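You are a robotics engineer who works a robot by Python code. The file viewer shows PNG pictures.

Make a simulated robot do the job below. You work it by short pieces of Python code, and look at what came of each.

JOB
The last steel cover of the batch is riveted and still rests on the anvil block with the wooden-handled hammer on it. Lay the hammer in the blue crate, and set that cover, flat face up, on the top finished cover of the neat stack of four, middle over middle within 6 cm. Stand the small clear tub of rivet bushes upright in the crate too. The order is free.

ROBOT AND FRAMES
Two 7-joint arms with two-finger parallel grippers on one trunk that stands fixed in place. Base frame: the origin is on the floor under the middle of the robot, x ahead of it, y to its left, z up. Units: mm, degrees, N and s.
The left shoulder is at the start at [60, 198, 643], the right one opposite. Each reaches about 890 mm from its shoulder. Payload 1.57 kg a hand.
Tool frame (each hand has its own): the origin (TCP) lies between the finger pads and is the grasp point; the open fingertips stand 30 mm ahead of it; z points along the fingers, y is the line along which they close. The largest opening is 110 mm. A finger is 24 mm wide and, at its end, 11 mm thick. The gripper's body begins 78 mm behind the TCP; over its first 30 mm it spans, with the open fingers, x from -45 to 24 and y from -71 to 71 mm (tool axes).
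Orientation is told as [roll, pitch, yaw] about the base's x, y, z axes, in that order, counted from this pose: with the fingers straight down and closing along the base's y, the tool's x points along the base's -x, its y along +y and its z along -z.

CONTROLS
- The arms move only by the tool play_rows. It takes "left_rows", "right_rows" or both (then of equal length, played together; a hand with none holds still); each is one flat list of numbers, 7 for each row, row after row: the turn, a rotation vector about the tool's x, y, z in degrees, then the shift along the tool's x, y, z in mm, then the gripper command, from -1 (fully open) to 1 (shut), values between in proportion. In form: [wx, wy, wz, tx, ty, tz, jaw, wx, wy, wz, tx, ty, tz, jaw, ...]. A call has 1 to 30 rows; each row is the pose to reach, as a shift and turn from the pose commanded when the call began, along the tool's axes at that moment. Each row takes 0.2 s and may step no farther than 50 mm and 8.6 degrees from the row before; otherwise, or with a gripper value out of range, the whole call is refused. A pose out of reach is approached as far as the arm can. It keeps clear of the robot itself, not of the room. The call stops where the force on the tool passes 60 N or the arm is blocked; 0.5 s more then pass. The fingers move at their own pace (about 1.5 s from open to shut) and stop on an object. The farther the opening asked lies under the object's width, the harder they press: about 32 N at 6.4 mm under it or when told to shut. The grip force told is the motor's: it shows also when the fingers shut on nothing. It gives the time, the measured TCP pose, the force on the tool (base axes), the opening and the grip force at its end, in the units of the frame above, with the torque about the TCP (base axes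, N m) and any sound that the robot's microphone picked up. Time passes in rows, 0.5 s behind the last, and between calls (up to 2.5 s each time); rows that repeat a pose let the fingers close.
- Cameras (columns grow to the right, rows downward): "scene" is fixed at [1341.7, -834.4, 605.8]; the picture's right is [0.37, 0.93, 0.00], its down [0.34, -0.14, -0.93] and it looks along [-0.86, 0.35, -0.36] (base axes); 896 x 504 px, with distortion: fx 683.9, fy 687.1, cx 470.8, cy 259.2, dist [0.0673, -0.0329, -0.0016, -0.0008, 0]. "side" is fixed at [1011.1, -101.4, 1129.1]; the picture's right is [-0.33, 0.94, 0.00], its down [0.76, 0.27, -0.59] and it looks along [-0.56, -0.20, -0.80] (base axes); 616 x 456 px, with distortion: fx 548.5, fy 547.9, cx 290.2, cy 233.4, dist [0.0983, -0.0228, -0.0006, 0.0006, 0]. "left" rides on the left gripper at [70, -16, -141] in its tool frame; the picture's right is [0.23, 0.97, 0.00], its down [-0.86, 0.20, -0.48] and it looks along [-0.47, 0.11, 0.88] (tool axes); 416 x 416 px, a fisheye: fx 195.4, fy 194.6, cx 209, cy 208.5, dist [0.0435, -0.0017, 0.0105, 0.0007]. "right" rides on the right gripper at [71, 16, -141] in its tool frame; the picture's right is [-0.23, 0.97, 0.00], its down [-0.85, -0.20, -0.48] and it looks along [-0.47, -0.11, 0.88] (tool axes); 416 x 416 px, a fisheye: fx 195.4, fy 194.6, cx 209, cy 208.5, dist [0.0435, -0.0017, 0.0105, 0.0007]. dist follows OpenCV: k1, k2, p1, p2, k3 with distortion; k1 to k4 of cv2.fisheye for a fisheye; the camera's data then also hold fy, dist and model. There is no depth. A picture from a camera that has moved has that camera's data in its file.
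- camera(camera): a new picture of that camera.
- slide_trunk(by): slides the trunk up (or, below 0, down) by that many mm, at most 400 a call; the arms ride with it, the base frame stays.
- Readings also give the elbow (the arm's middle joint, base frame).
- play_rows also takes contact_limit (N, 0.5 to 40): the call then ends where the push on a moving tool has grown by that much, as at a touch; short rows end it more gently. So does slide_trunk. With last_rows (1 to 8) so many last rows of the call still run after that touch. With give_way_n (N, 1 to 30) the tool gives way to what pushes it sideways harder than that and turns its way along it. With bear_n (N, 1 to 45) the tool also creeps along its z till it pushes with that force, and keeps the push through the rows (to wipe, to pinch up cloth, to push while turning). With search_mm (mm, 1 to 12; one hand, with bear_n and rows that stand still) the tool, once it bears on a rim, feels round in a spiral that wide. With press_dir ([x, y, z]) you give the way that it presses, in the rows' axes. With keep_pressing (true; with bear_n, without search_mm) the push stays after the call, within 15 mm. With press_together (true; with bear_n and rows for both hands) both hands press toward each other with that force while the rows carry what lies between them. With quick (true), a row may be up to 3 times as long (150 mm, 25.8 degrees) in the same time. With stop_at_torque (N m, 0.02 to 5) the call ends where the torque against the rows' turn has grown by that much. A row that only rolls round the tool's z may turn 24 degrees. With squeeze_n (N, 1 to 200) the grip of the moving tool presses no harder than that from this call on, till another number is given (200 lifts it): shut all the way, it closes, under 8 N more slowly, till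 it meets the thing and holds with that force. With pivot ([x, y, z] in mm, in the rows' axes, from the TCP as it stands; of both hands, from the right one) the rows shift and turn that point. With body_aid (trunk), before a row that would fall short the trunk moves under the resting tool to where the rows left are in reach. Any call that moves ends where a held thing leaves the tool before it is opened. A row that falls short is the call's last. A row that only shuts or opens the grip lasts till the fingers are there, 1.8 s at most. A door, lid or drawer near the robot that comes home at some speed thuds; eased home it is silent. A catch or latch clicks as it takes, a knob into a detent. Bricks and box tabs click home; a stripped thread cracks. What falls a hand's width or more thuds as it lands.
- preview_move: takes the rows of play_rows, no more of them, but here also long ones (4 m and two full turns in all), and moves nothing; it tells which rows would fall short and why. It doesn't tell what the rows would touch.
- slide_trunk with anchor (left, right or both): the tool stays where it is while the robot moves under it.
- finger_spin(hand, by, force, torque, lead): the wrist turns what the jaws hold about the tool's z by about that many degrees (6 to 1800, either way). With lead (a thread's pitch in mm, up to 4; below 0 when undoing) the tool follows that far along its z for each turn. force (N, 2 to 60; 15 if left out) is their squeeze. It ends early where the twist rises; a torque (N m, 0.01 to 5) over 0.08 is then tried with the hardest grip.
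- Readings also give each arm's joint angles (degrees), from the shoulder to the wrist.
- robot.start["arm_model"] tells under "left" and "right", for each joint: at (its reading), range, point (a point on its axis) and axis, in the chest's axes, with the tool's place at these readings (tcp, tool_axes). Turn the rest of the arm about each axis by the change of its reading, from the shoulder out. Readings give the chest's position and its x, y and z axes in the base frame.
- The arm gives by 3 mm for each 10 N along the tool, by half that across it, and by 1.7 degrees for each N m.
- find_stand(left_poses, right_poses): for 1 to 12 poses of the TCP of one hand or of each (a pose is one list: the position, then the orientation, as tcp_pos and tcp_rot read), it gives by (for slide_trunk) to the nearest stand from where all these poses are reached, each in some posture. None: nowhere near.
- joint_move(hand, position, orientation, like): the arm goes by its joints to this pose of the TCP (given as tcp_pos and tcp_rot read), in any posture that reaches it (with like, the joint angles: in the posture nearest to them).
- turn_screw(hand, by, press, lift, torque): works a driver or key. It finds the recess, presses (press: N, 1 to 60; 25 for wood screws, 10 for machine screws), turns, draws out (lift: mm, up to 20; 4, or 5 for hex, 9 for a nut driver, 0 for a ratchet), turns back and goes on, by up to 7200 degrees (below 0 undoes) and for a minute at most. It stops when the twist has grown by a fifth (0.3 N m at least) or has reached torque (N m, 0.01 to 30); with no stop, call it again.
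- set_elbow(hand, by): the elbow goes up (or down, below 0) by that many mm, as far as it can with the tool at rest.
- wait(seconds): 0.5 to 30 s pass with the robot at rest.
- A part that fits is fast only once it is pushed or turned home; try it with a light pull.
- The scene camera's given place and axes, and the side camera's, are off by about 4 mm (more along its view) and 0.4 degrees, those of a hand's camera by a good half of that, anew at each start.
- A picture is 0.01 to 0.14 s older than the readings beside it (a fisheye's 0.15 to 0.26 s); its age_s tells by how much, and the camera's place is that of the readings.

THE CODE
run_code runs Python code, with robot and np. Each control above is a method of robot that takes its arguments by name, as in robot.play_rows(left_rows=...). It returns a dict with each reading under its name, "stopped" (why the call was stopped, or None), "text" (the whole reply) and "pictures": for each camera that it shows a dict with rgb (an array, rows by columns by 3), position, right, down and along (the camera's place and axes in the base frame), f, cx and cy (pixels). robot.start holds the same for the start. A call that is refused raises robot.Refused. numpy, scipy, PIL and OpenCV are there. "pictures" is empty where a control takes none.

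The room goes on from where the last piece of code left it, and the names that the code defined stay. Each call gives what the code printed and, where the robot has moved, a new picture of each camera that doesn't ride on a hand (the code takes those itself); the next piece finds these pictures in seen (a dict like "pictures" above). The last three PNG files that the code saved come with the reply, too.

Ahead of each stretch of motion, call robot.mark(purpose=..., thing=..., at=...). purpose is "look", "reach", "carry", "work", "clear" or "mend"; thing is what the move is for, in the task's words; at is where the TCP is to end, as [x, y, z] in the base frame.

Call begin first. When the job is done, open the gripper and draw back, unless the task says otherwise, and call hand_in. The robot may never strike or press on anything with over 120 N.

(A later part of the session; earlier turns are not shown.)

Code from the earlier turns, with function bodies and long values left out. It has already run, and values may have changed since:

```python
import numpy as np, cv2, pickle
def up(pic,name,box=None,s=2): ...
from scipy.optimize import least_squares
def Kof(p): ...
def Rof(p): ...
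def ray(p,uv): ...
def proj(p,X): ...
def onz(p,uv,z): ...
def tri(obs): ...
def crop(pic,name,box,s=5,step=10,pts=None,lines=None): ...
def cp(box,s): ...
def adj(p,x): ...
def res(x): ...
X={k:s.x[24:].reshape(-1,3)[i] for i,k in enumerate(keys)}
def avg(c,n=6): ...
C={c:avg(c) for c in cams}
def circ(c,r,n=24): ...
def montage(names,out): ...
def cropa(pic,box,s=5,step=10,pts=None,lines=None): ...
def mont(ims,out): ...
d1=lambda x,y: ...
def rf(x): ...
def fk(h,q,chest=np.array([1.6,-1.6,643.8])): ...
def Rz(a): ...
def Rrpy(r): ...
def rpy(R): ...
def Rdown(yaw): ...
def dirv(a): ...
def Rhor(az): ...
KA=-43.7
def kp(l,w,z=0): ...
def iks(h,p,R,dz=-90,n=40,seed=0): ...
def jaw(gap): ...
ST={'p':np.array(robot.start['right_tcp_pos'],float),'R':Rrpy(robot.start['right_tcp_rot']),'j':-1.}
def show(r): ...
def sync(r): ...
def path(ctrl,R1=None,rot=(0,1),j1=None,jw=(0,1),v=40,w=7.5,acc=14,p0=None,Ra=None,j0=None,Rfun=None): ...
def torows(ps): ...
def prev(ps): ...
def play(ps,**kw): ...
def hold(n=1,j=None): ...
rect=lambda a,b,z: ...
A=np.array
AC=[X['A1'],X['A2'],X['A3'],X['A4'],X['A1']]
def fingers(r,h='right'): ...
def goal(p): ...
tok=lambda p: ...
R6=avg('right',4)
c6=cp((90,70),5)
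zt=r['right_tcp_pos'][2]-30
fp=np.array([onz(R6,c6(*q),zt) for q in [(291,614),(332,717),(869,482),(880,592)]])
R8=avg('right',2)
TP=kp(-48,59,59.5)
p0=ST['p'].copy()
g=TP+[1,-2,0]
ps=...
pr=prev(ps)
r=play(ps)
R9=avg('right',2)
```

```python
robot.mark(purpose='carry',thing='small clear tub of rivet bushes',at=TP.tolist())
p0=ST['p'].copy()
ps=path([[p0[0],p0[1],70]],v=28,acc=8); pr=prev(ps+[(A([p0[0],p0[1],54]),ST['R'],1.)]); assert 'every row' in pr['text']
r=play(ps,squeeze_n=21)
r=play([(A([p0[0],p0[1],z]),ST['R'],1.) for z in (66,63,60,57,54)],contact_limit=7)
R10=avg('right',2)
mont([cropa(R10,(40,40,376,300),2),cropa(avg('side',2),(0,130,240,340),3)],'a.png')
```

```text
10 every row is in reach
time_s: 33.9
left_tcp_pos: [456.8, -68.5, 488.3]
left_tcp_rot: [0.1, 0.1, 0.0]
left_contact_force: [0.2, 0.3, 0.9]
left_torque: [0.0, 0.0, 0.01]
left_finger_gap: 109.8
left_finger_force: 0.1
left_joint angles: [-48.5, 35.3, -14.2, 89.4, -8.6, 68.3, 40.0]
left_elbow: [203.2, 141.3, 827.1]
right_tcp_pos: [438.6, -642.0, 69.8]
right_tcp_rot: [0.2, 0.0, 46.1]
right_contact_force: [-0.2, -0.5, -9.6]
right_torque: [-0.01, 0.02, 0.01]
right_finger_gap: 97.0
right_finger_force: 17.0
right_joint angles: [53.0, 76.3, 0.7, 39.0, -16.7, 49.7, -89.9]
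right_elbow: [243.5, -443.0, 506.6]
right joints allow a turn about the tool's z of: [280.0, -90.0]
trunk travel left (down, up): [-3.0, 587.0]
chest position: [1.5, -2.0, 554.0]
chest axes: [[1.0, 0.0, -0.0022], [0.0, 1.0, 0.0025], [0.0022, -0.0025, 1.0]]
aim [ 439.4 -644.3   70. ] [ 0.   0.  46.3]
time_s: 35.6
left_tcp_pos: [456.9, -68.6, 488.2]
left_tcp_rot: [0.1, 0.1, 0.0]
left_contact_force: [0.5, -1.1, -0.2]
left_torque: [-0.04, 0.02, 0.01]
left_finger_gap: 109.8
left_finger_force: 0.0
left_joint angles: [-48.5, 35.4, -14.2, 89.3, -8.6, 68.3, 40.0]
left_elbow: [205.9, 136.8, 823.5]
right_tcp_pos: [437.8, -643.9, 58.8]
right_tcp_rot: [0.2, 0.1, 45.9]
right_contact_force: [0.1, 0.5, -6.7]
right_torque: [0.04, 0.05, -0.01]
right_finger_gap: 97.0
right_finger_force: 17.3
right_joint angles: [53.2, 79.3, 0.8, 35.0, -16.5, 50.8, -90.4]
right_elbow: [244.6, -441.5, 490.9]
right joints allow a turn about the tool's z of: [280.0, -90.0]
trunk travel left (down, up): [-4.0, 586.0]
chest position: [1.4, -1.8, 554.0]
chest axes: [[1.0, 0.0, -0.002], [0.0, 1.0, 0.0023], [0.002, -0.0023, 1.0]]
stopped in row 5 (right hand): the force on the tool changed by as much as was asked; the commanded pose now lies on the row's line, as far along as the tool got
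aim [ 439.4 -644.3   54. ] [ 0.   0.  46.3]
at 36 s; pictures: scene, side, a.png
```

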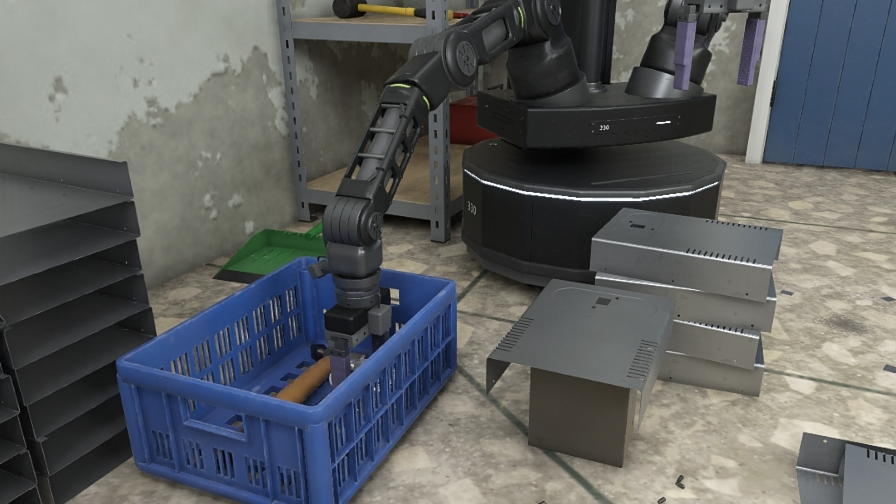

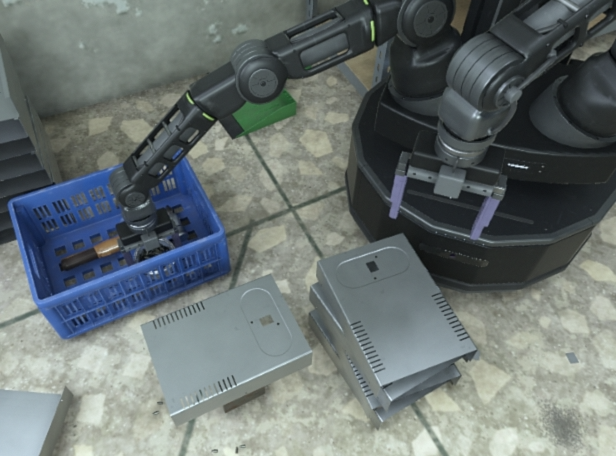

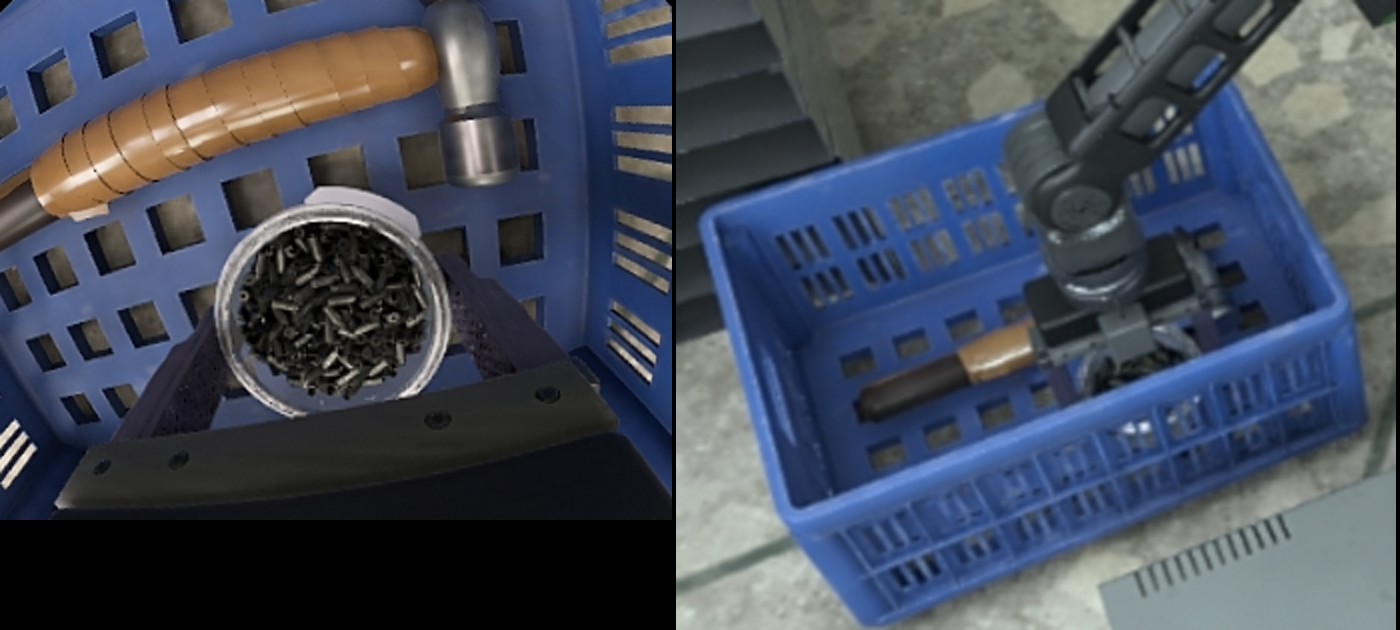

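```python
Acen=np.mean([X['A%d'%i] for i in (1,2,3,4)],0); Aaz=-45.2
Scen=np.mean([X['S%d'%i] for i in (1,2,3,4)],0); Saz=41.0
def sdbox(Pn,c,az,h):
    q=np.abs((Pn-c)@Rz(az))-h; return np.linalg.norm(np.maximum(q,0),axis=1)+np.minimum(q.max(1),0)
def grid(x,y,z,d=6):
    g=[np.linspace(a,b,max(2,int(abs(b-a)/d)+1)) for a,b in (x,y,z)]; return np.stack(np.meshgrid(*g),-1).reshape(-1,3)
def cyl(rad,z):
    return np.vstack([circ([0,0,zz],rad,20) for zz in np.arange(z[0],z[1]+1,8)])
def gmodel(g):
    h=g/2; W=max(62,h+16)
    return np.vstack([grid((-12,12),(s*h,s*(h+11)),(3,30),3) for s in(1,-1)]+[grid((-12,12),(s*h,s*(h+16)),(-78,3),3) for s in(1,-1)]+
      [grid((-24,24),(-W,W),(-125,-78)),grid((-45,-24),(-20,20),(-118,-78)),cyl(34,(-175,-125)),cyl(46,(-290,-175)),grid((55,100),(0,36),(-172,-130))])
def obst(Pn,cover=True):
    d={}
    d['stack']=min(sdbox(Pn,A([*Scen[:2],113.5]),Saz,A([135,93.5,113.5])).min(),sdbox(Pn,A([473,-94,85]),49.8,A([135,93.5,85])).min())
    d['anvil']=sdbox(Pn,A([*Acen[:2],90]),Aaz,A([45,66,90])).min()
    d['crate']=min([sdbox(Pn,kp(0,s*143,86),KA,A([200,7,86])).min() for s in(1,-1)]+[sdbox(Pn,kp(s*194,0,86),KA,A([7,150,86])).min() for s in(1,-1)])
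    q=np.c_[np.hypot(Pn[:,0],Pn[:,1])-298,Pn[:,2]-245]; d['base']=(np.linalg.norm(np.maximum(q,0),axis=1)+np.minimum(q.max(1),0)).min()
    if cover:
        d['top']=sdbox(Pn,Acen-[0,0,.5],Aaz,A([135,93.5,.5])).min()
        d['flange']=min(sdbox(Pn,Acen+s*93*dirv(Aaz+90)-[0,0,28],Aaz,A([135,.5,28])).min() for s in(1,-1))
    return {k:int(round(v)) for k,v in d.items()}
def check(ps,cover=True):
    for p,R,j in ps: print(np.round(p),np.round(rpy(R)),round((1-j)*55),obst(gmodel((1-j)*55)@R.T+p,cover))
def entry(v0): return Acen-135*dirv(Aaz)+v0*dirv(Aaz+90)
print('shelf post',onz(C['scene'],(441,241),0),onz(C['scene'],(306,221),0))
AZ=-11.; CG=entry(-67)+55*dirv(AZ); AZ0=4.; CP=entry(-62)-62*dirv(AZ0)
print(CG,CP)
p0=ST['p']+[0,0,-1.5]
up1=[p0+[0,0,100],p0+[0,0,215],A([CP[0]-5,CP[1]-25,285]),A([CP[0]-5,CP[1]-2,225]),CP]
PS=path(up1,Rhor(AZ0),rot=(.27,.9),j0=-1,j1=jaw(36),jw=(.3,.8),p0=p0,v=42,w=7.8,acc=10)
print(len(PS)); check(PS)
PI=path([CG],Rhor(AZ),p0=CP,Ra=Rhor(AZ0),j0=jaw(36),v=18,acc=8,rot=(0.1,.9)); check(PI)
TH=Saz-13; dth=TH-Aaz
PL=A([*Scen[:2],284.])+Rz(dth)@((CG-Acen)*[1,1,0]); print(PL,AZ+dth)
prev(PS)
prev(PS[3::3]+[PS[-1],PI[len(PI)//2],PI[-1],(CG+[0,0,135],Rhor(AZ),1),(PL+[0,0,32],Rhor(AZ+dth),1),(PL,Rhor(AZ+dth),1),(PL-110*dirv(AZ+dth),Rhor(AZ+dth),.5),(PL-140*dirv(AZ+dth)+[0,0,60],Rhor(AZ+dth),.5)])
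```

```text
shelf post [-238.7 -281.     0. ] [-532.3 -577.4    0. ]
[ 536.7 -334.   181. ] [ 424.4 -324.3  181. ]
23
[ 438. -644.   62.] [ 0.  0. 46.] 110 {'stack': 324, 'anvil': 214, 'crate': 33, 'base': 407, 'top': 186, 'flange': 186}
[ 438. -644.   76.] [ 0.  0. 46.] 110 {'stack': 324, 'anvil': 214, 'crate': 33, 'base': 407, 'top': 186, 'flange': 186}
[ 438. -644.   99.] [ 0.  0. 46.] 110 {'stack': 324, 'anvil': 214, 'crate': 34, 'base': 407, 'top': 186, 'flange': 186}
[ 438. -644.  132.] [ 0.  0. 46.] 110 {'stack': 325, 'anvil': 216, 'crate': 50, 'base': 407, 'top': 188, 'flange': 188}
[ 438. -644.  172.] [ 0.  0. 46.] 110 {'stack': 326, 'anvil': 225, 'crate': 66, 'base': 407, 'top': 198, 'flange': 198}
[ 438. -644.  212.] [ 0.  0. 46.] 110 {'stack': 331, 'anvil': 240, 'crate': 67, 'base': 409, 'top': 215, 'flange': 215}
[ 437. -629.  246.] [-6. -2. 49.] 107 {'stack': 323, 'anvil': 241, 'crate': 69, 'base': 395, 'top': 208, 'flange': 208}
[ 435. -602.  262.] [-12.  -5.  52.] 100 {'stack': 302, 'anvil': 223, 'crate': 63, 'base': 371, 'top': 193, 'flange': 193}
[ 434. -577.  269.] [-19.  -7.  55.] 93 {'stack': 282, 'anvil': 207, 'crate': 57, 'base': 347, 'top': 181, 'flange': 181}
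[ 432. -553.  274.] [-26.  -8.  59.] 86 {'stack': 263, 'anvil': 194, 'crate': 54, 'base': 319, 'top': 167, 'flange': 167}
[ 431. -530.  276.] [-33.  -9.  63.] 79 {'stack': 245, 'anvil': 178, 'crate': 52, 'base': 292, 'top': 152, 'flange': 152}
[ 429. -508.  278.] [-40. -10.  67.] 71 {'stack': 227, 'anvil': 164, 'crate': 52, 'base': 266, 'top': 137, 'flange': 137}
[ 428. -487.  279.] [-47. -10.  71.] 65 {'stack': 209, 'anvil': 151, 'crate': 54, 'base': 241, 'top': 122, 'flange': 122}
[ 427. -465.  280.] [-54. -10.  75.] 58 {'stack': 190, 'anvil': 139, 'crate': 62, 'base': 218, 'top': 108, 'flange': 108}
[ 425. -442.  280.] [-61.  -9.  79.] 51 {'stack': 171, 'anvil': 129, 'crate': 75, 'base': 184, 'top': 95, 'flange': 95}
[ 424. -419.  279.] [-68.  -7.  83.] 45 {'stack': 150, 'anvil': 122, 'crate': 86, 'base': 148, 'top': 83, 'flange': 83}
[ 422. -394.  277.] [-75.  -6.  87.] 40 {'stack': 127, 'anvil': 120, 'crate': 100, 'base': 110, 'top': 72, 'flange': 72}
[ 421. -366.  272.] [-81.  -3.  90.] 36 {'stack': 99, 'anvil': 117, 'crate': 112, 'base': 73, 'top': 62, 'flange': 62}
[ 419. -337.  254.] [-88.  -1.  93.] 36 {'stack': 71, 'anvil': 114, 'crate': 102, 'base': 36, 'top': 45, 'flange': 45}
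[ 421. -329.  222.] [-90.  -0.  94.] 36 {'stack': 62, 'anvil': 108, 'crate': 91, 'base': 31, 'top': 18, 'flange': 18}
[ 422. -326.  199.] [-90.  -0.  94.] 36 {'stack': 54, 'anvil': 107, 'crate': 91, 'base': 29, 'top': 13, 'flange': 13}
[ 424. -325.  186.] [-90.  -0.  94.] 36 {'stack': 53, 'anvil': 106, 'crate': 91, 'base': 28, 'top': 17, 'flange': 12}
[ 424. -324.  181.] [-90.  -0.  94.] 36 {'stack': 53, 'anvil': 106, 'crate': 90, 'base': 28, 'top': 21, 'flange': 12}
[ 428. -325.  181.] [-90.   0.  94.] 36 {'stack': 53, 'anvil': 102, 'crate': 88, 'base': 30, 'top': 19, 'flange': 9}
[ 439. -326.  181.] [-90.   0.  94.] 36 {'stack': 55, 'anvil': 93, 'crate': 80, 'base': 34, 'top': 17, 'flange': 6}
[ 455. -327.  181.] [-90.   0.  91.] 36 {'stack': 57, 'anvil': 78, 'crate': 74, 'base': 34, 'top': 17, 'flange': 3}
[ 472. -328.  181.] [-90.   0.  88.] 36 {'stack': 46, 'anvil': 64, 'crate': 69, 'base': 31, 'top': 17, 'flange': 2}
[ 489. -330.  181.] [-90.   0.  85.] 36 {'stack': 30, 'anvil': 50, 'crate': 67, 'base': 31, 'top': 17, 'flange': 2}
[ 506. -331.  181.] [-90.   0.  82.] 36 {'stack': 21, 'anvil': 37, 'crate': 66, 'base': 34, 'top': 17, 'flange': 4}
[ 522. -333.  181.] [-90.   0.  79.] 36 {'stack': 16, 'anvil': 24, 'crate': 66, 'base': 41, 'top': 17, 'flange': 7}
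[ 533. -334.  181.] [-90.   0.  79.] 36 {'stack': 15, 'anvil': 16, 'crate': 64, 'base': 49, 'top': 12, 'flange': 9}
[ 537. -334.  181.] [-90.   0.  79.] 36 {'stack': 14, 'anvil': 13, 'crate': 63, 'base': 52, 'top': 8, 'flange': 8}
[ 410.5 -168.1  284. ] 62.2
23 every row is in reach
15 every row is in reach
at 36 s; pictures: scene, side
```

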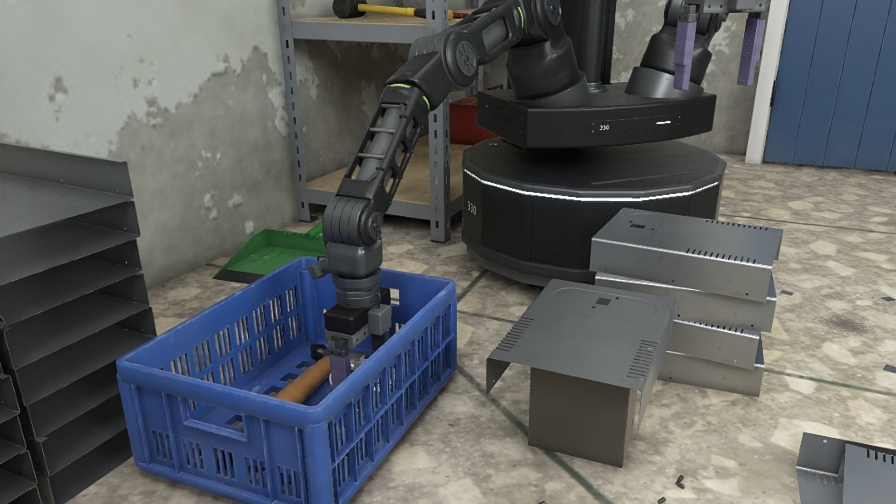

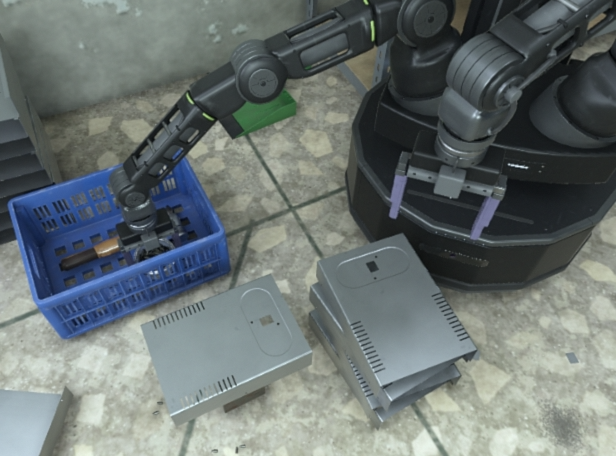

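```python
p0=ST['p']+[0,0,-1.5]
robot.mark(purpose='clear',thing='small clear tub of rivet bushes',at=(p0+[0,0,160]).tolist())
r=play([(p0,ST['R'],1.),(p0,ST['R'],-1.)])
assert r['right_finger_gap']>108
R11=avg('right',1)
AZ=-10.; CG=entry(-65)+53*dirv(AZ); AZ0=4.; CP=entry(-50)-64*dirv(AZ0)
ST['p']=A([439.4,-644.3,p0[2]-0.5]); ST['R']=Rdown(KA+90); p0=ST['p'].copy()
up1=[p0+[0,0,100],p0+[0,0,215],A([CP[0]-8,CP[1]-25,285]),A([CP[0]-8,CP[1]-2,225]),CP+[0,-1,-1]]
PS=path(up1,Rhor(AZ0),rot=(.27,.9),j1=jaw(36),jw=(.3,.8),v=42,w=7.8,acc=10)
check(PS[-7:]); pr=prev(PS)
mont([cropa(R11,(90,70,330,290),4)],'a.png')
```

```text
time_s: 36.5
left_tcp_pos: [456.8, -68.4, 488.3]
left_tcp_rot: [0.1, 0.1, 0.0]
left_contact_force: [-1.1, 0.5, -0.7]
left_torque: [-0.01, 0.01, 0.02]
left_finger_gap: 109.8
left_finger_force: 0.0
left_joint angles: [-48.5, 35.4, -14.2, 89.3, -8.6, 68.3, 40.0]
left_elbow: [203.8, 138.8, 822.8]
right_tcp_pos: [439.6, -644.0, 58.3]
right_tcp_rot: [0.0, -0.1, 46.5]
right_contact_force: [0.7, -0.2, -0.9]
right_torque: [-0.01, 0.01, 0.02]
right_finger_gap: 110.0
right_finger_force: 0.0
right_joint angles: [53.5, 79.7, 1.0, 34.3, -16.5, 50.6, -91.2]
right_elbow: [245.6, -436.6, 488.7]
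right joints allow a turn about the tool's z of: [280.0, -90.0]
trunk travel left (down, up): [-4.0, 586.0]
chest position: [1.2, -1.6, 554.1]
chest axes: [[1.0, 0.0, -0.0017], [0.0, 1.0, 0.0018], [0.0017, -0.0018, 1.0]]
aim [ 437.8 -643.9   57.3] [ 0.2  0.1 45.9]
[ 425. -386.  277.] [-75.  -6.  87.] 40 {'stack': 119, 'anvil': 117, 'crate': 106, 'base': 106, 'top': 68, 'flange': 68}
[ 424. -357.  272.] [-81.  -3.  90.] 36 {'stack': 91, 'anvil': 115, 'crate': 114, 'base': 68, 'top': 61, 'flange': 61}
[ 423. -329.  253.] [-88.  -1.  93.] 36 {'stack': 62, 'anvil': 114, 'crate': 104, 'base': 30, 'top': 43, 'flange': 43}
[ 425. -321.  221.] [-90.   0.  94.] 36 {'stack': 54, 'anvil': 108, 'crate': 94, 'base': 25, 'top': 18, 'flange': 18}
[ 428. -318.  198.] [-90.   0.  94.] 36 {'stack': 46, 'anvil': 106, 'crate': 92, 'base': 24, 'top': 14, 'flange': 15}
[ 430. -317.  185.] [-90.   0.  94.] 36 {'stack': 46, 'anvil': 105, 'crate': 91, 'base': 24, 'top': 19, 'flange': 15}
[ 431. -317.  180.] [-90.   0.  94.] 36 {'stack': 46, 'anvil': 104, 'crate': 91, 'base': 25, 'top': 21, 'flange': 15}
23 every row is in reach
at 37 s; pictures: scene, side, a.png
```

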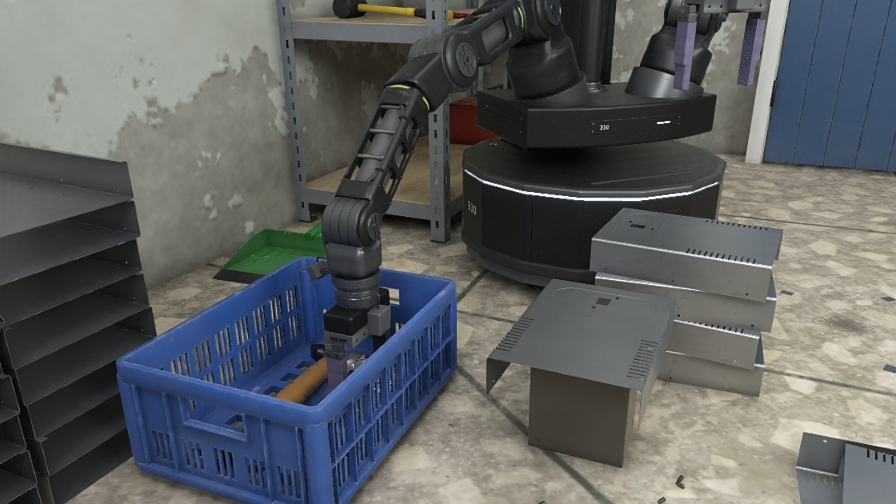

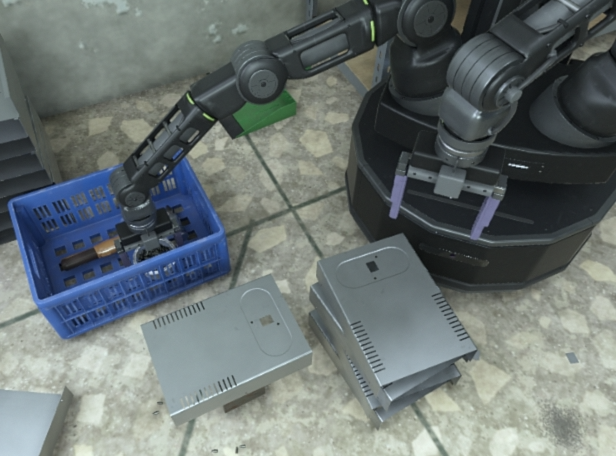

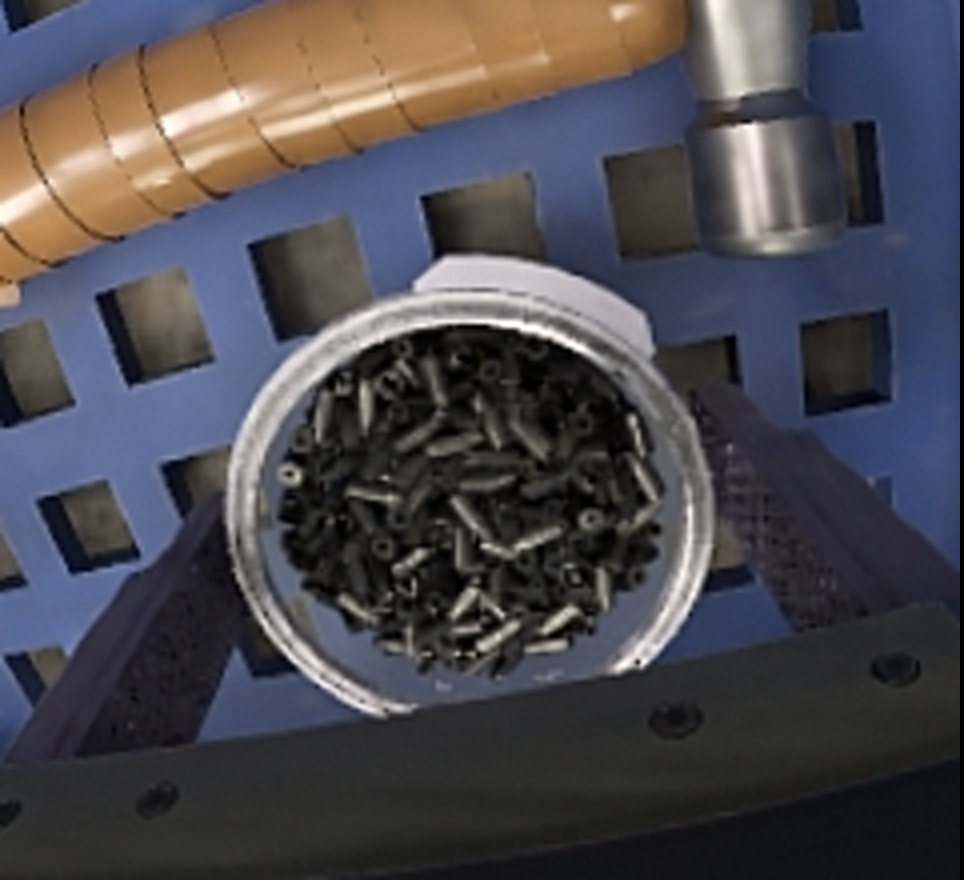

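```python
AZ0=7.; CP=entry(-50)-65*dirv(AZ0)
up1=[p0+[0,0,100],p0+[0,0,215],A([CP[0]-8,CP[1]-25,285]),A([CP[0]-8,CP[1]-2,225]),CP+[0,-1,-1]]
PS=path(up1,Rhor(AZ0),rot=(.27,.9),j1=jaw(36),jw=(.3,.8),v=42,w=7.8,acc=8)
pr=prev(PS); assert 'every row' in pr['text']
robot.mark(purpose='reach',thing='last steel cover on the anvil block',at=CG.tolist())
r=play(PS,squeeze_n=200); r12=r
R12=avg('right',3); S12=avg('scene',3); D12=avg('side',3); F=fingers(r)
AF=[AC,[X['A4'],X['A4']-[0,0,56]],[X['A3'],X['A3']-[0,0,56]]]
mont([cropa(R12,(30,30,386,300),3,lines=F+AF)],'a.png')
mont([cropa(S12,(400,170,680,380),4,lines=F+AF)],'b.png')
mont([cropa(D12,(190,140,400,360),5,lines=F+AF)],'c.png')
```

```text
24 every row is in reach
time_s: 41.6
left_tcp_pos: [456.7, -68.4, 488.5]
left_tcp_rot: [0.1, 0.1, 0.0]
left_contact_force: [-0.6, -0.9, -0.3]
left_torque: [0.0, -0.02, -0.01]
left_finger_gap: 109.8
left_finger_force: 0.0
left_joint angles: [-48.5, 35.5, -14.2, 89.2, -8.5, 68.4, 40.0]
left_elbow: [203.8, 138.8, 822.8]
right_tcp_pos: [431.6, -318.3, 181.0]
right_tcp_rot: [-90.1, 0.1, 97.2]
right_contact_force: [0.3, -0.5, 0.3]
right_torque: [0.01, -0.02, -0.03]
right_finger_gap: 37.1
right_finger_force: 0.1
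right_joint angles: [104.5, 88.4, 32.3, 111.2, -101.1, -51.8, -120.0]
right_elbow: [-0.9, -473.6, 433.1]
right joints allow a turn about the tool's z of: [290.0, -80.0]
trunk travel left (down, up): [-4.0, 586.0]
chest position: [0.5, -0.7, 555.4]
chest axes: [[1.0, 0.0, -0.0009], [0.0, 1.0, 0.0014], [0.0009, -0.0014, 1.0]]
aim [ 430.2 -320.4  180. ] [-90.   0.  97.]
at 42 s; pictures: scene, side, a.png, b.png, c.png
```

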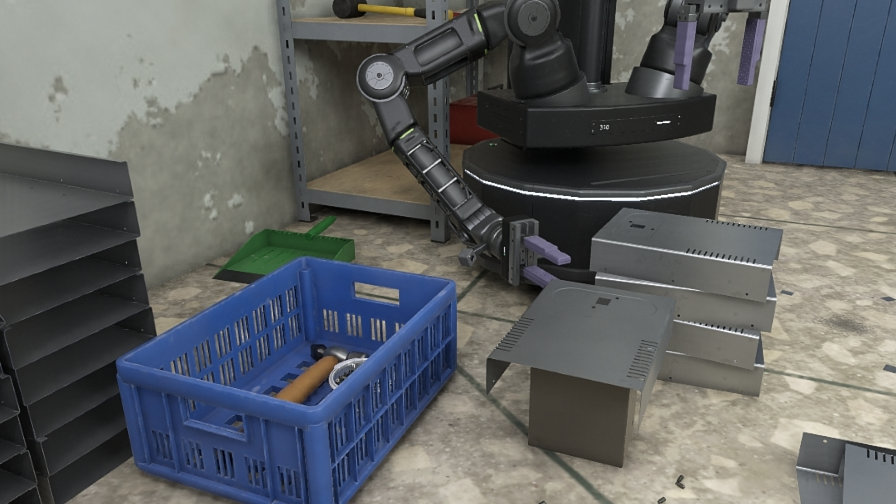

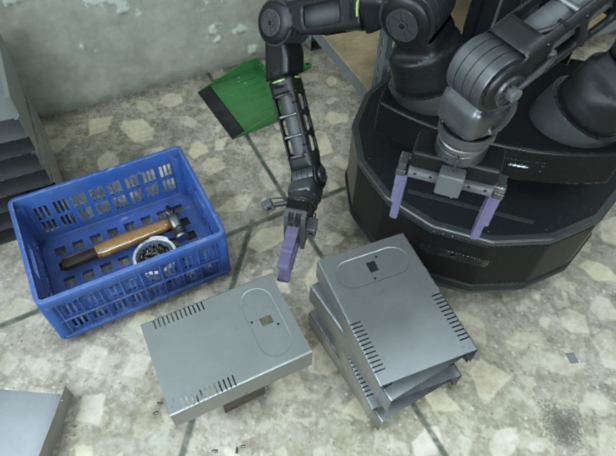

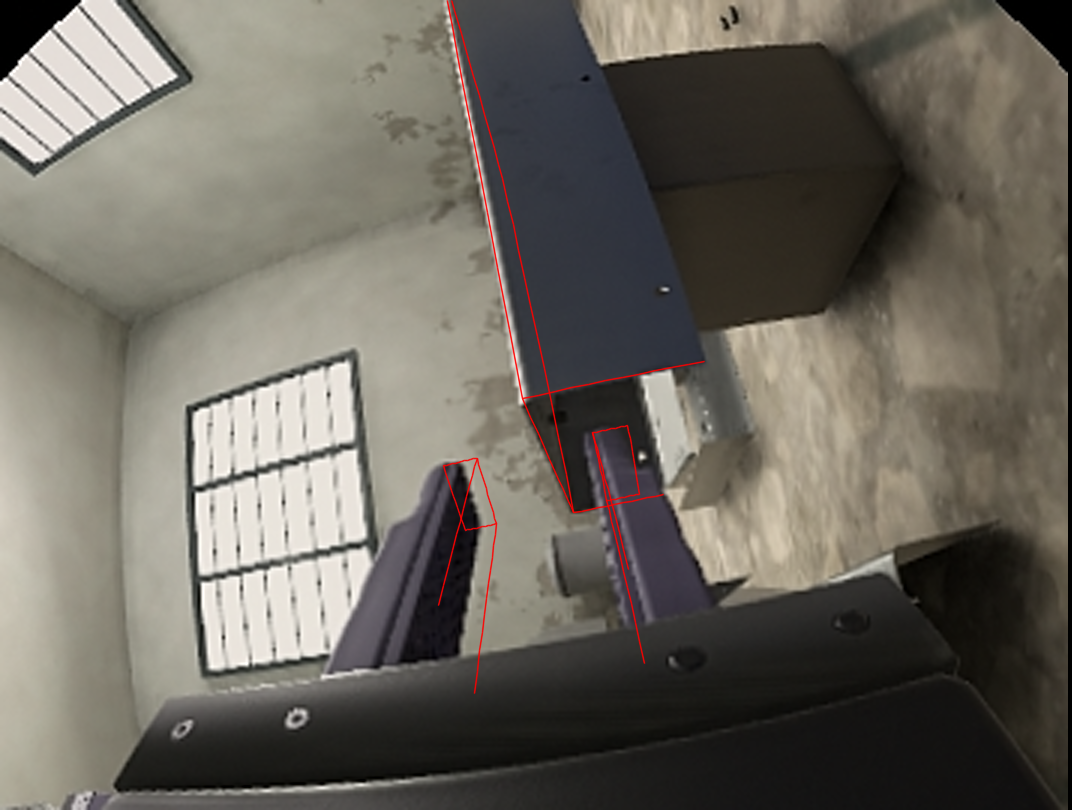

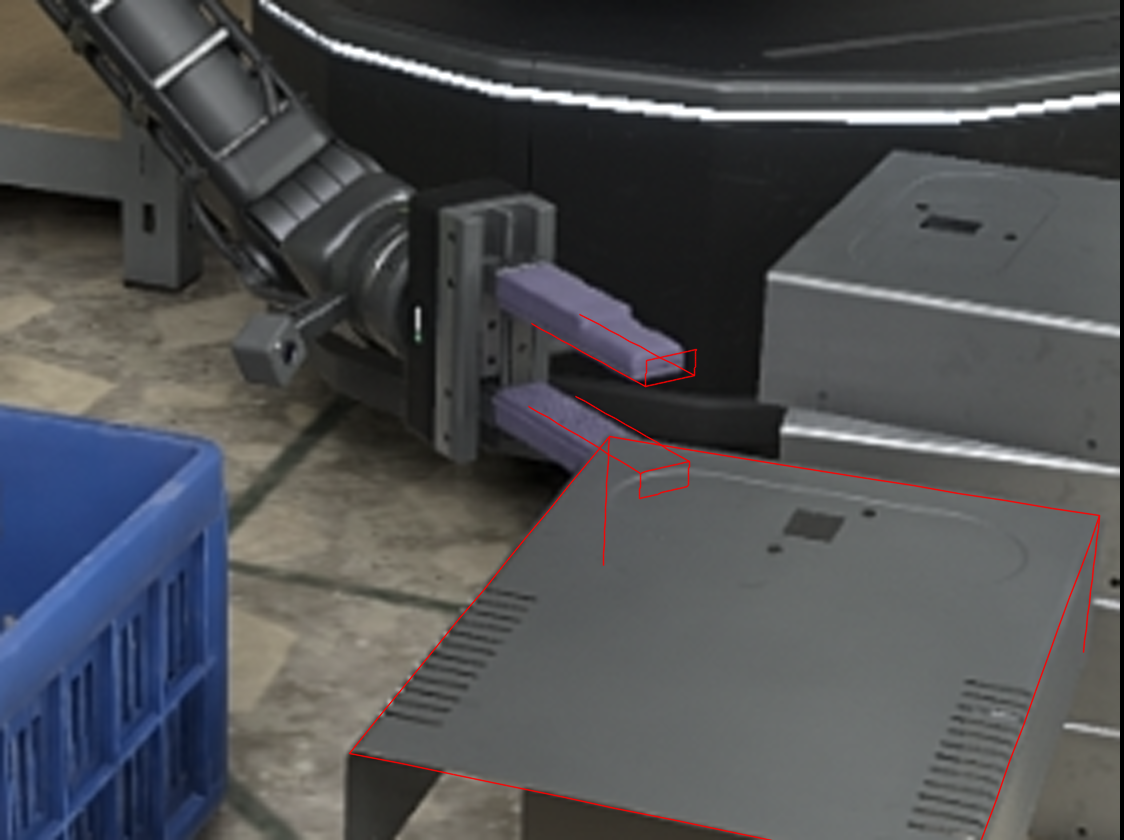

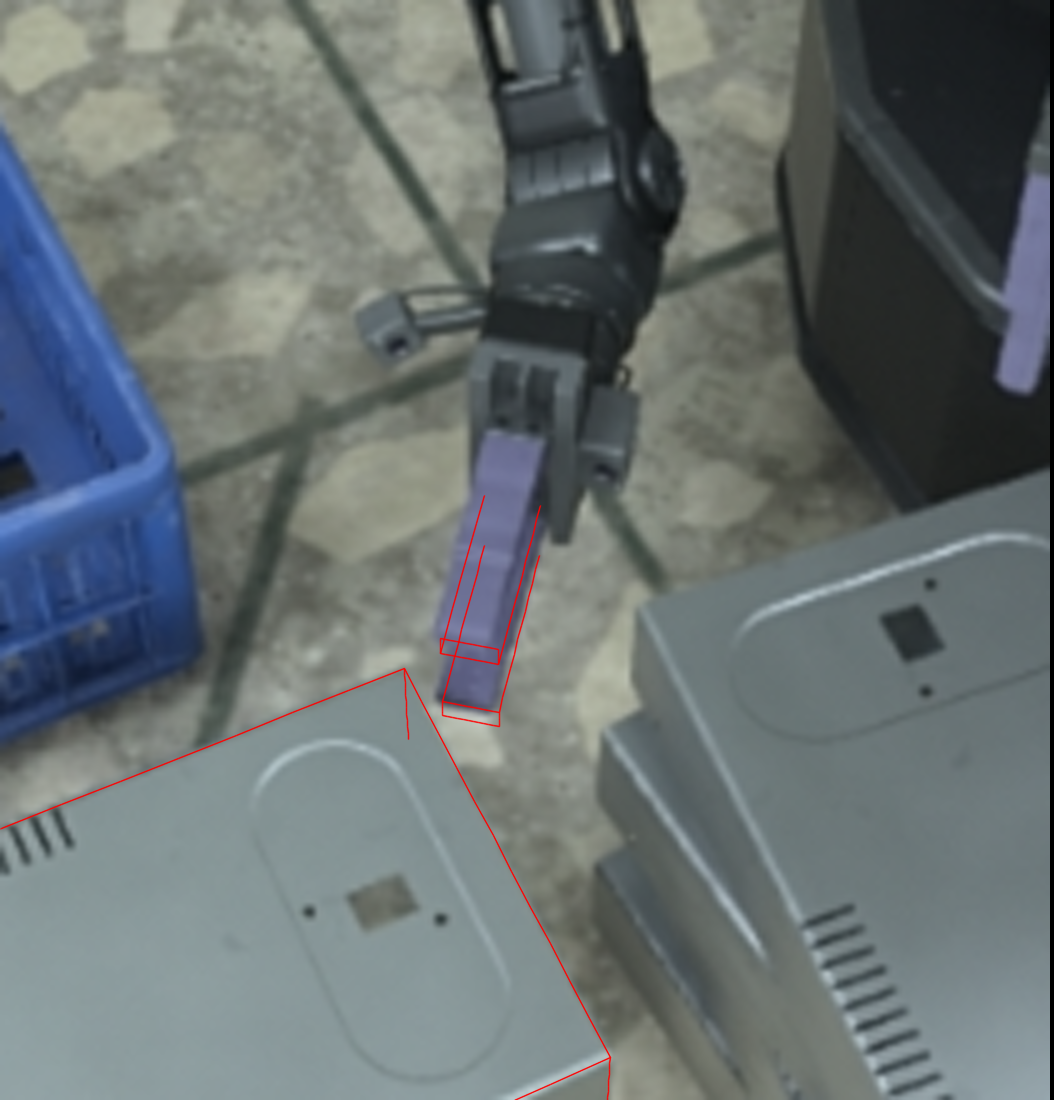

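```python
off=A([-3.3,-1,3.3])
g=CG-off
mid=(ST['p']+g)/2+[0,7,0]; mid[2]=g[2]
PI=path([mid,g],Rhor(AZ),v=16,acc=6,rot=(0.1,.9))
check([(p+off,R,j) for p,R,j in PI]); pr=prev(PI)
```

```text
[ 430. -321.  183.] [-90.   0.  97.] 36 {'stack': 48, 'anvil': 103, 'crate': 80, 'base': 42, 'top': 18, 'flange': 12}
[ 438. -321.  183.] [-90.   0.  97.] 36 {'stack': 49, 'anvil': 97, 'crate': 74, 'base': 45, 'top': 16, 'flange': 11}
[ 451. -321.  182.] [-90.   0.  95.] 36 {'stack': 51, 'anvil': 85, 'crate': 70, 'base': 43, 'top': 16, 'flange': 9}
[ 467. -322.  182.] [-90.   0.  92.] 36 {'stack': 51, 'anvil': 73, 'crate': 67, 'base': 38, 'top': 16, 'flange': 8}
[ 482. -323.  182.] [-90.   0.  89.] 36 {'stack': 35, 'anvil': 61, 'crate': 66, 'base': 33, 'top': 16, 'flange': 7}
[ 497. -325.  181.] [-90.   0.  85.] 36 {'stack': 21, 'anvil': 48, 'crate': 66, 'base': 32, 'top': 17, 'flange': 8}
[ 512. -327.  181.] [-90.   0.  82.] 36 {'stack': 16, 'anvil': 36, 'crate': 67, 'base': 36, 'top': 17, 'flange': 9}
[ 526. -329.  181.] [-90.   0.  80.] 36 {'stack': 13, 'anvil': 24, 'crate': 67, 'base': 43, 'top': 17, 'flange': 11}
[ 534. -331.  181.] [-90.   0.  80.] 36 {'stack': 14, 'anvil': 18, 'crate': 64, 'base': 50, 'top': 11, 'flange': 11}
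[ 536. -331.  181.] [-90.   0.  80.] 36 {'stack': 14, 'anvil': 15, 'crate': 64, 'base': 52, 'top': 9, 'flange': 9}
10 every row is in reach
at 42 s; pictures: scene, side
```

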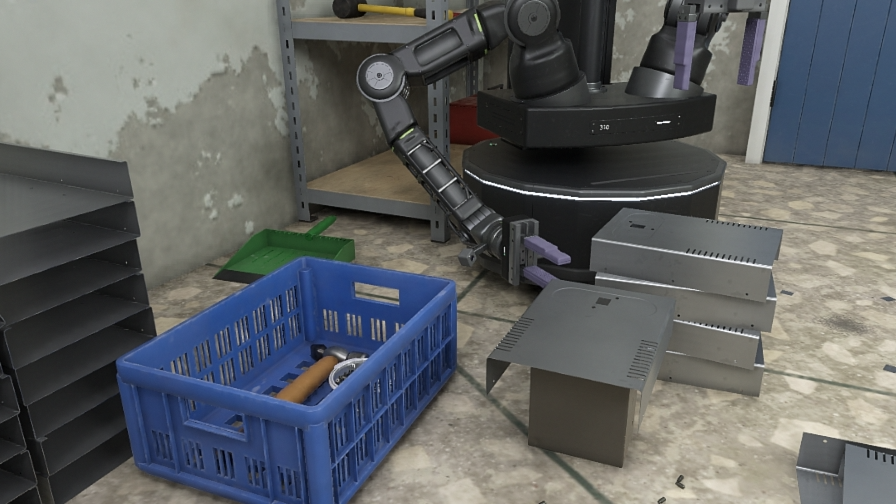

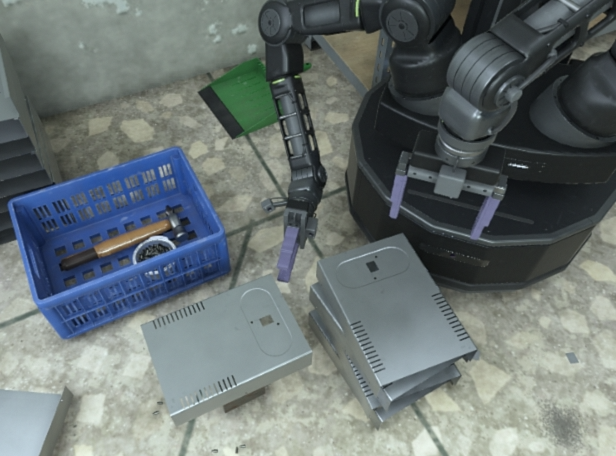

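```python
robot.mark(purpose='reach',thing='last steel cover on the anvil block',at=(g+[1.4,2,1]).tolist())
PI=path([mid,g],Rhor(AZ),v=13,acc=5,rot=(0.1,.9),j1=jaw(22),jw=(.5,1))
r=play(PI); r13=r
R13=avg('right',3); S13=avg('scene',3); D13=avg('side',3); F=fingers(r)
mont([cropa(R13,(100,60,320,290),4,lines=F+AF),cropa(R13,(140,60,280,290),4)],'a.png')
mont([cropa(S13,(470,200,680,380),5,lines=F+AF)],'b.png')
mont([cropa(D13,(210,180,380,360),5,lines=F+AF)],'c.png')
```

```text
time_s: 44.3
left_tcp_pos: [456.7, -68.4, 488.5]
left_tcp_rot: [0.1, 0.1, 0.0]
left_contact_force: [-0.3, -0.2, 0.3]
left_torque: [-0.01, 0.02, -0.02]
left_finger_gap: 109.8
left_finger_force: 0.0
left_joint angles: [-48.5, 35.5, -14.2, 89.1, -8.5, 68.5, 40.0]
left_elbow: [203.8, 138.8, 822.8]
right_tcp_pos: [539.5, -328.5, 178.9]
right_tcp_rot: [-90.1, 0.0, 79.9]
right_contact_force: [0.1, -0.7, 0.9]
right_torque: [0.04, -0.02, 0.01]
right_finger_gap: 23.8
right_finger_force: 0.1
right_joint angles: [93.2, 102.5, 42.8, 104.0, -73.3, -55.0, -143.9]
right_elbow: [66.8, -444.0, 366.2]
right joints allow a turn about the tool's z of: [320.0, -40.0]
trunk travel left (down, up): [-4.0, 586.0]
chest position: [0.7, 0.2, 554.1]
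chest axes: [[1.0, 0.0, -0.0012], [0.0, 1.0, 0.0012], [0.0012, -0.0012, 1.0]]
aim [ 539.6 -330.3  177.7] [-90.   0.  80.]
at 44 s; pictures: scene, side, a.png, b.png, c.png
```

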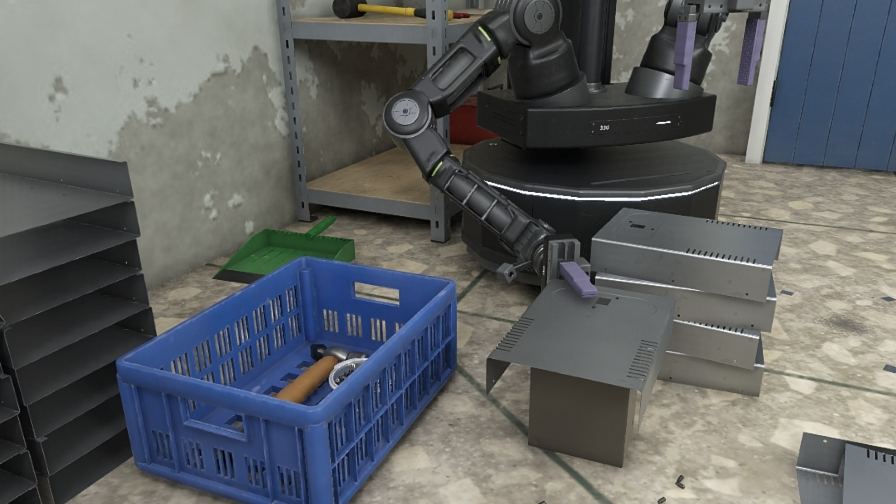

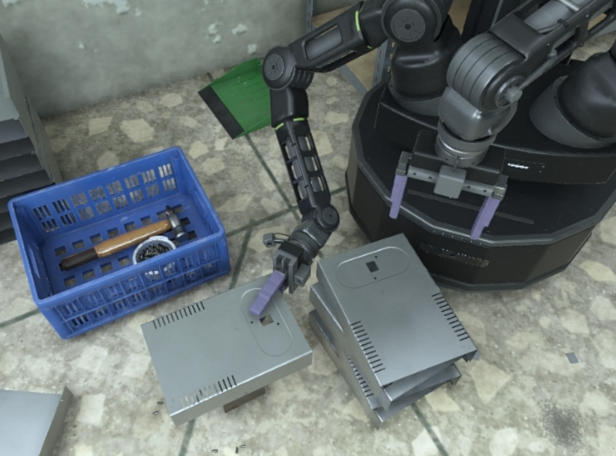

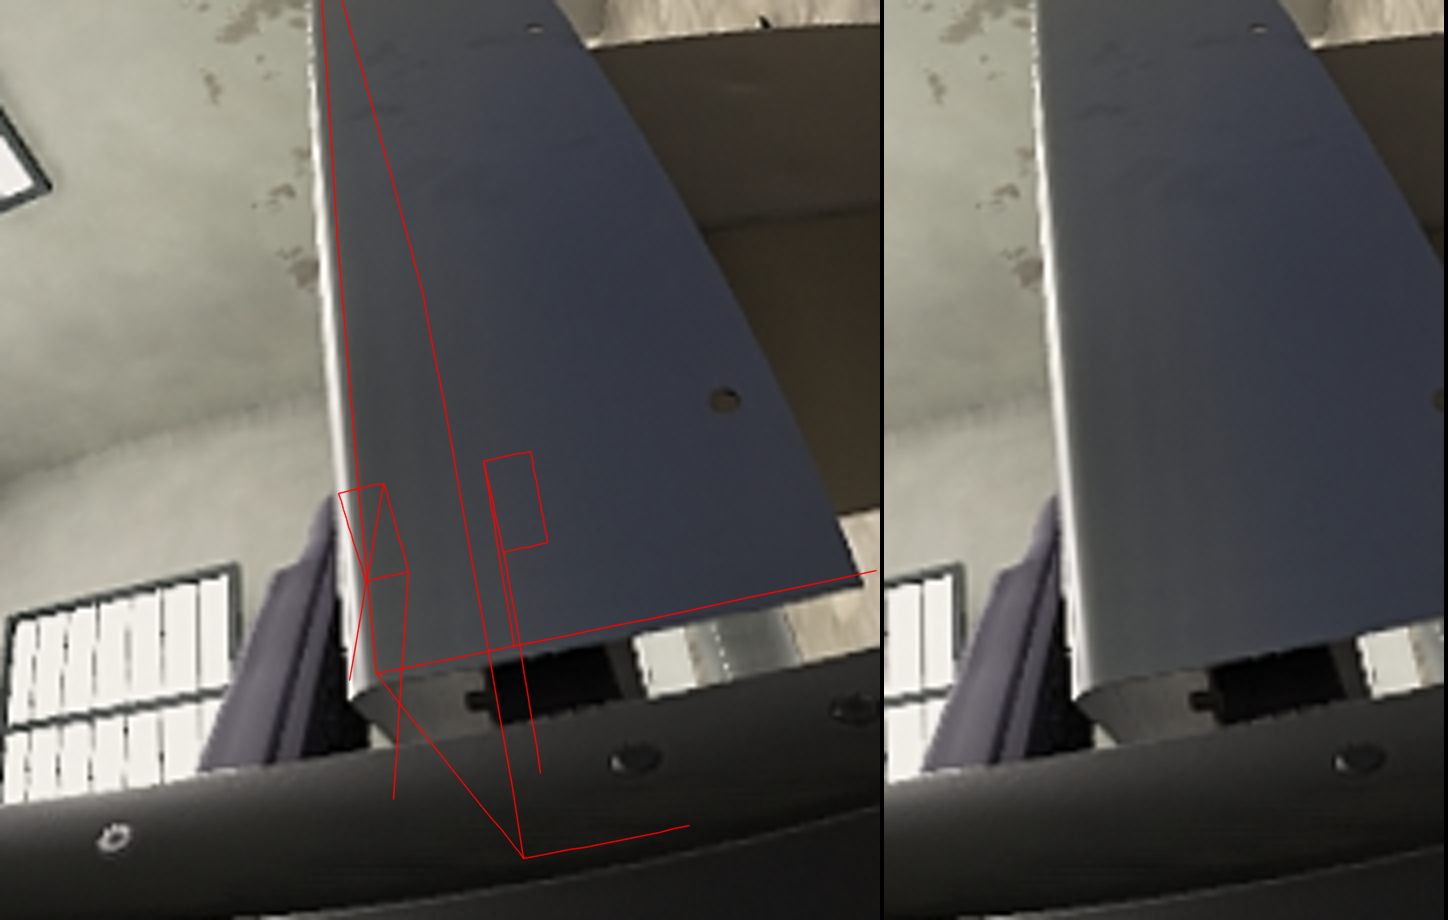

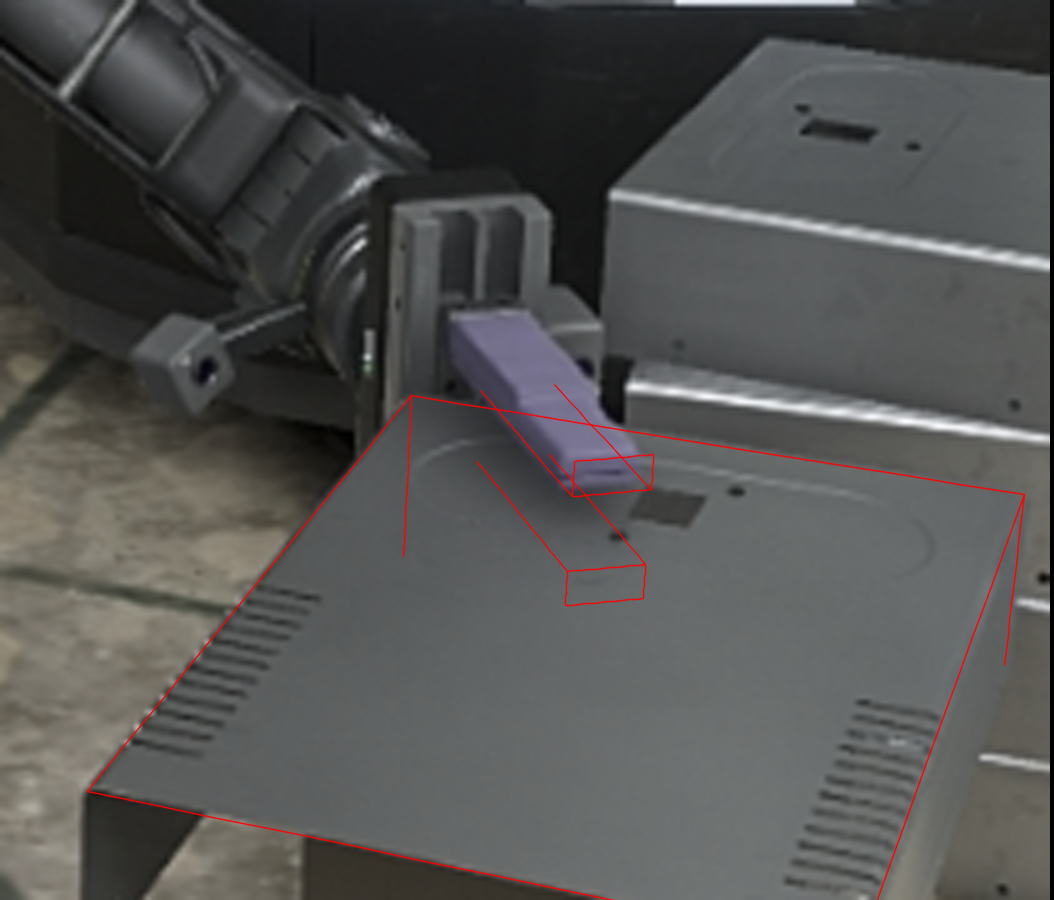

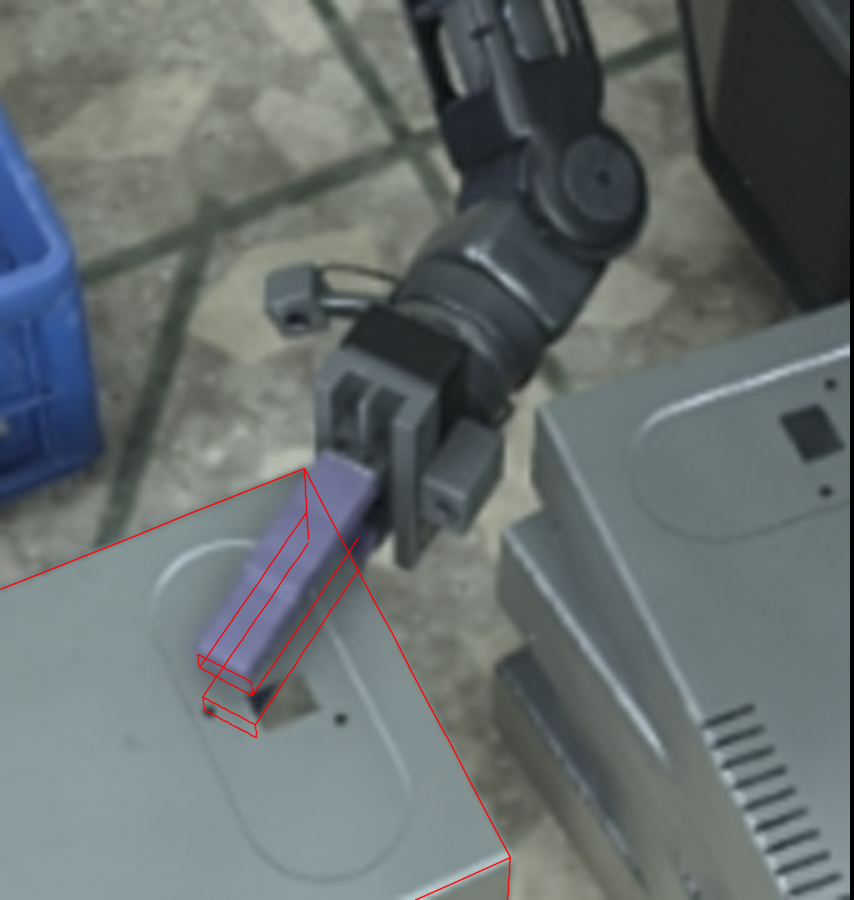

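```python
r=play(hold(1,1.0),squeeze_n=200); r14=r
R14=avg('right',3); S14=avg('scene',3); D14=avg('side',3)
mont([cropa(R14,(100,60,320,290),3,lines=AF),cropa(S14,(470,200,690,440),4,lines=AF)],'a.png')
```

```text
time_s: 45.3
left_tcp_pos: [456.8, -68.4, 488.3]
left_tcp_rot: [0.1, 0.1, 0.0]
left_contact_force: [0.2, -0.3, -0.2]
left_mean force: [-0.17, -0.01, -0.06]
left_torque: [0.0, 0.02, 0.01]
left_finger_gap: 109.8
left_finger_force: 0.0
left_joint angles: [-48.5, 35.5, -14.2, 89.1, -8.5, 68.5, 40.0]
left_elbow: [203.8, 138.8, 822.8]
right_tcp_pos: [539.5, -328.9, 181.1]
right_tcp_rot: [-90.0, 0.0, 79.9]
right_contact_force: [-0.3, 1.0, 3.2]
right_mean force: [-0.37, -0.01, 1.6]
right_torque: [0.0, 0.05, -0.01]
right_finger_gap: 2.0
right_finger_force: 32.0
right_joint angles: [93.3, 102.5, 42.9, 104.2, -73.1, -54.9, -144.1]
right_elbow: [67.4, -443.0, 368.9]
right joints allow a turn about the tool's z of: [320.0, -40.0]
trunk travel left (down, up): [-4.0, 586.0]
chest position: [0.6, 0.3, 554.2]
chest axes: [[1.0, 0.0, -0.001], [0.0, 1.0, 0.0011], [0.001, -0.0011, 1.0]]
aim [ 539.6 -330.3  177.7] [-90.   0.  80.]
at 45 s; pictures: scene, side, a.png
```

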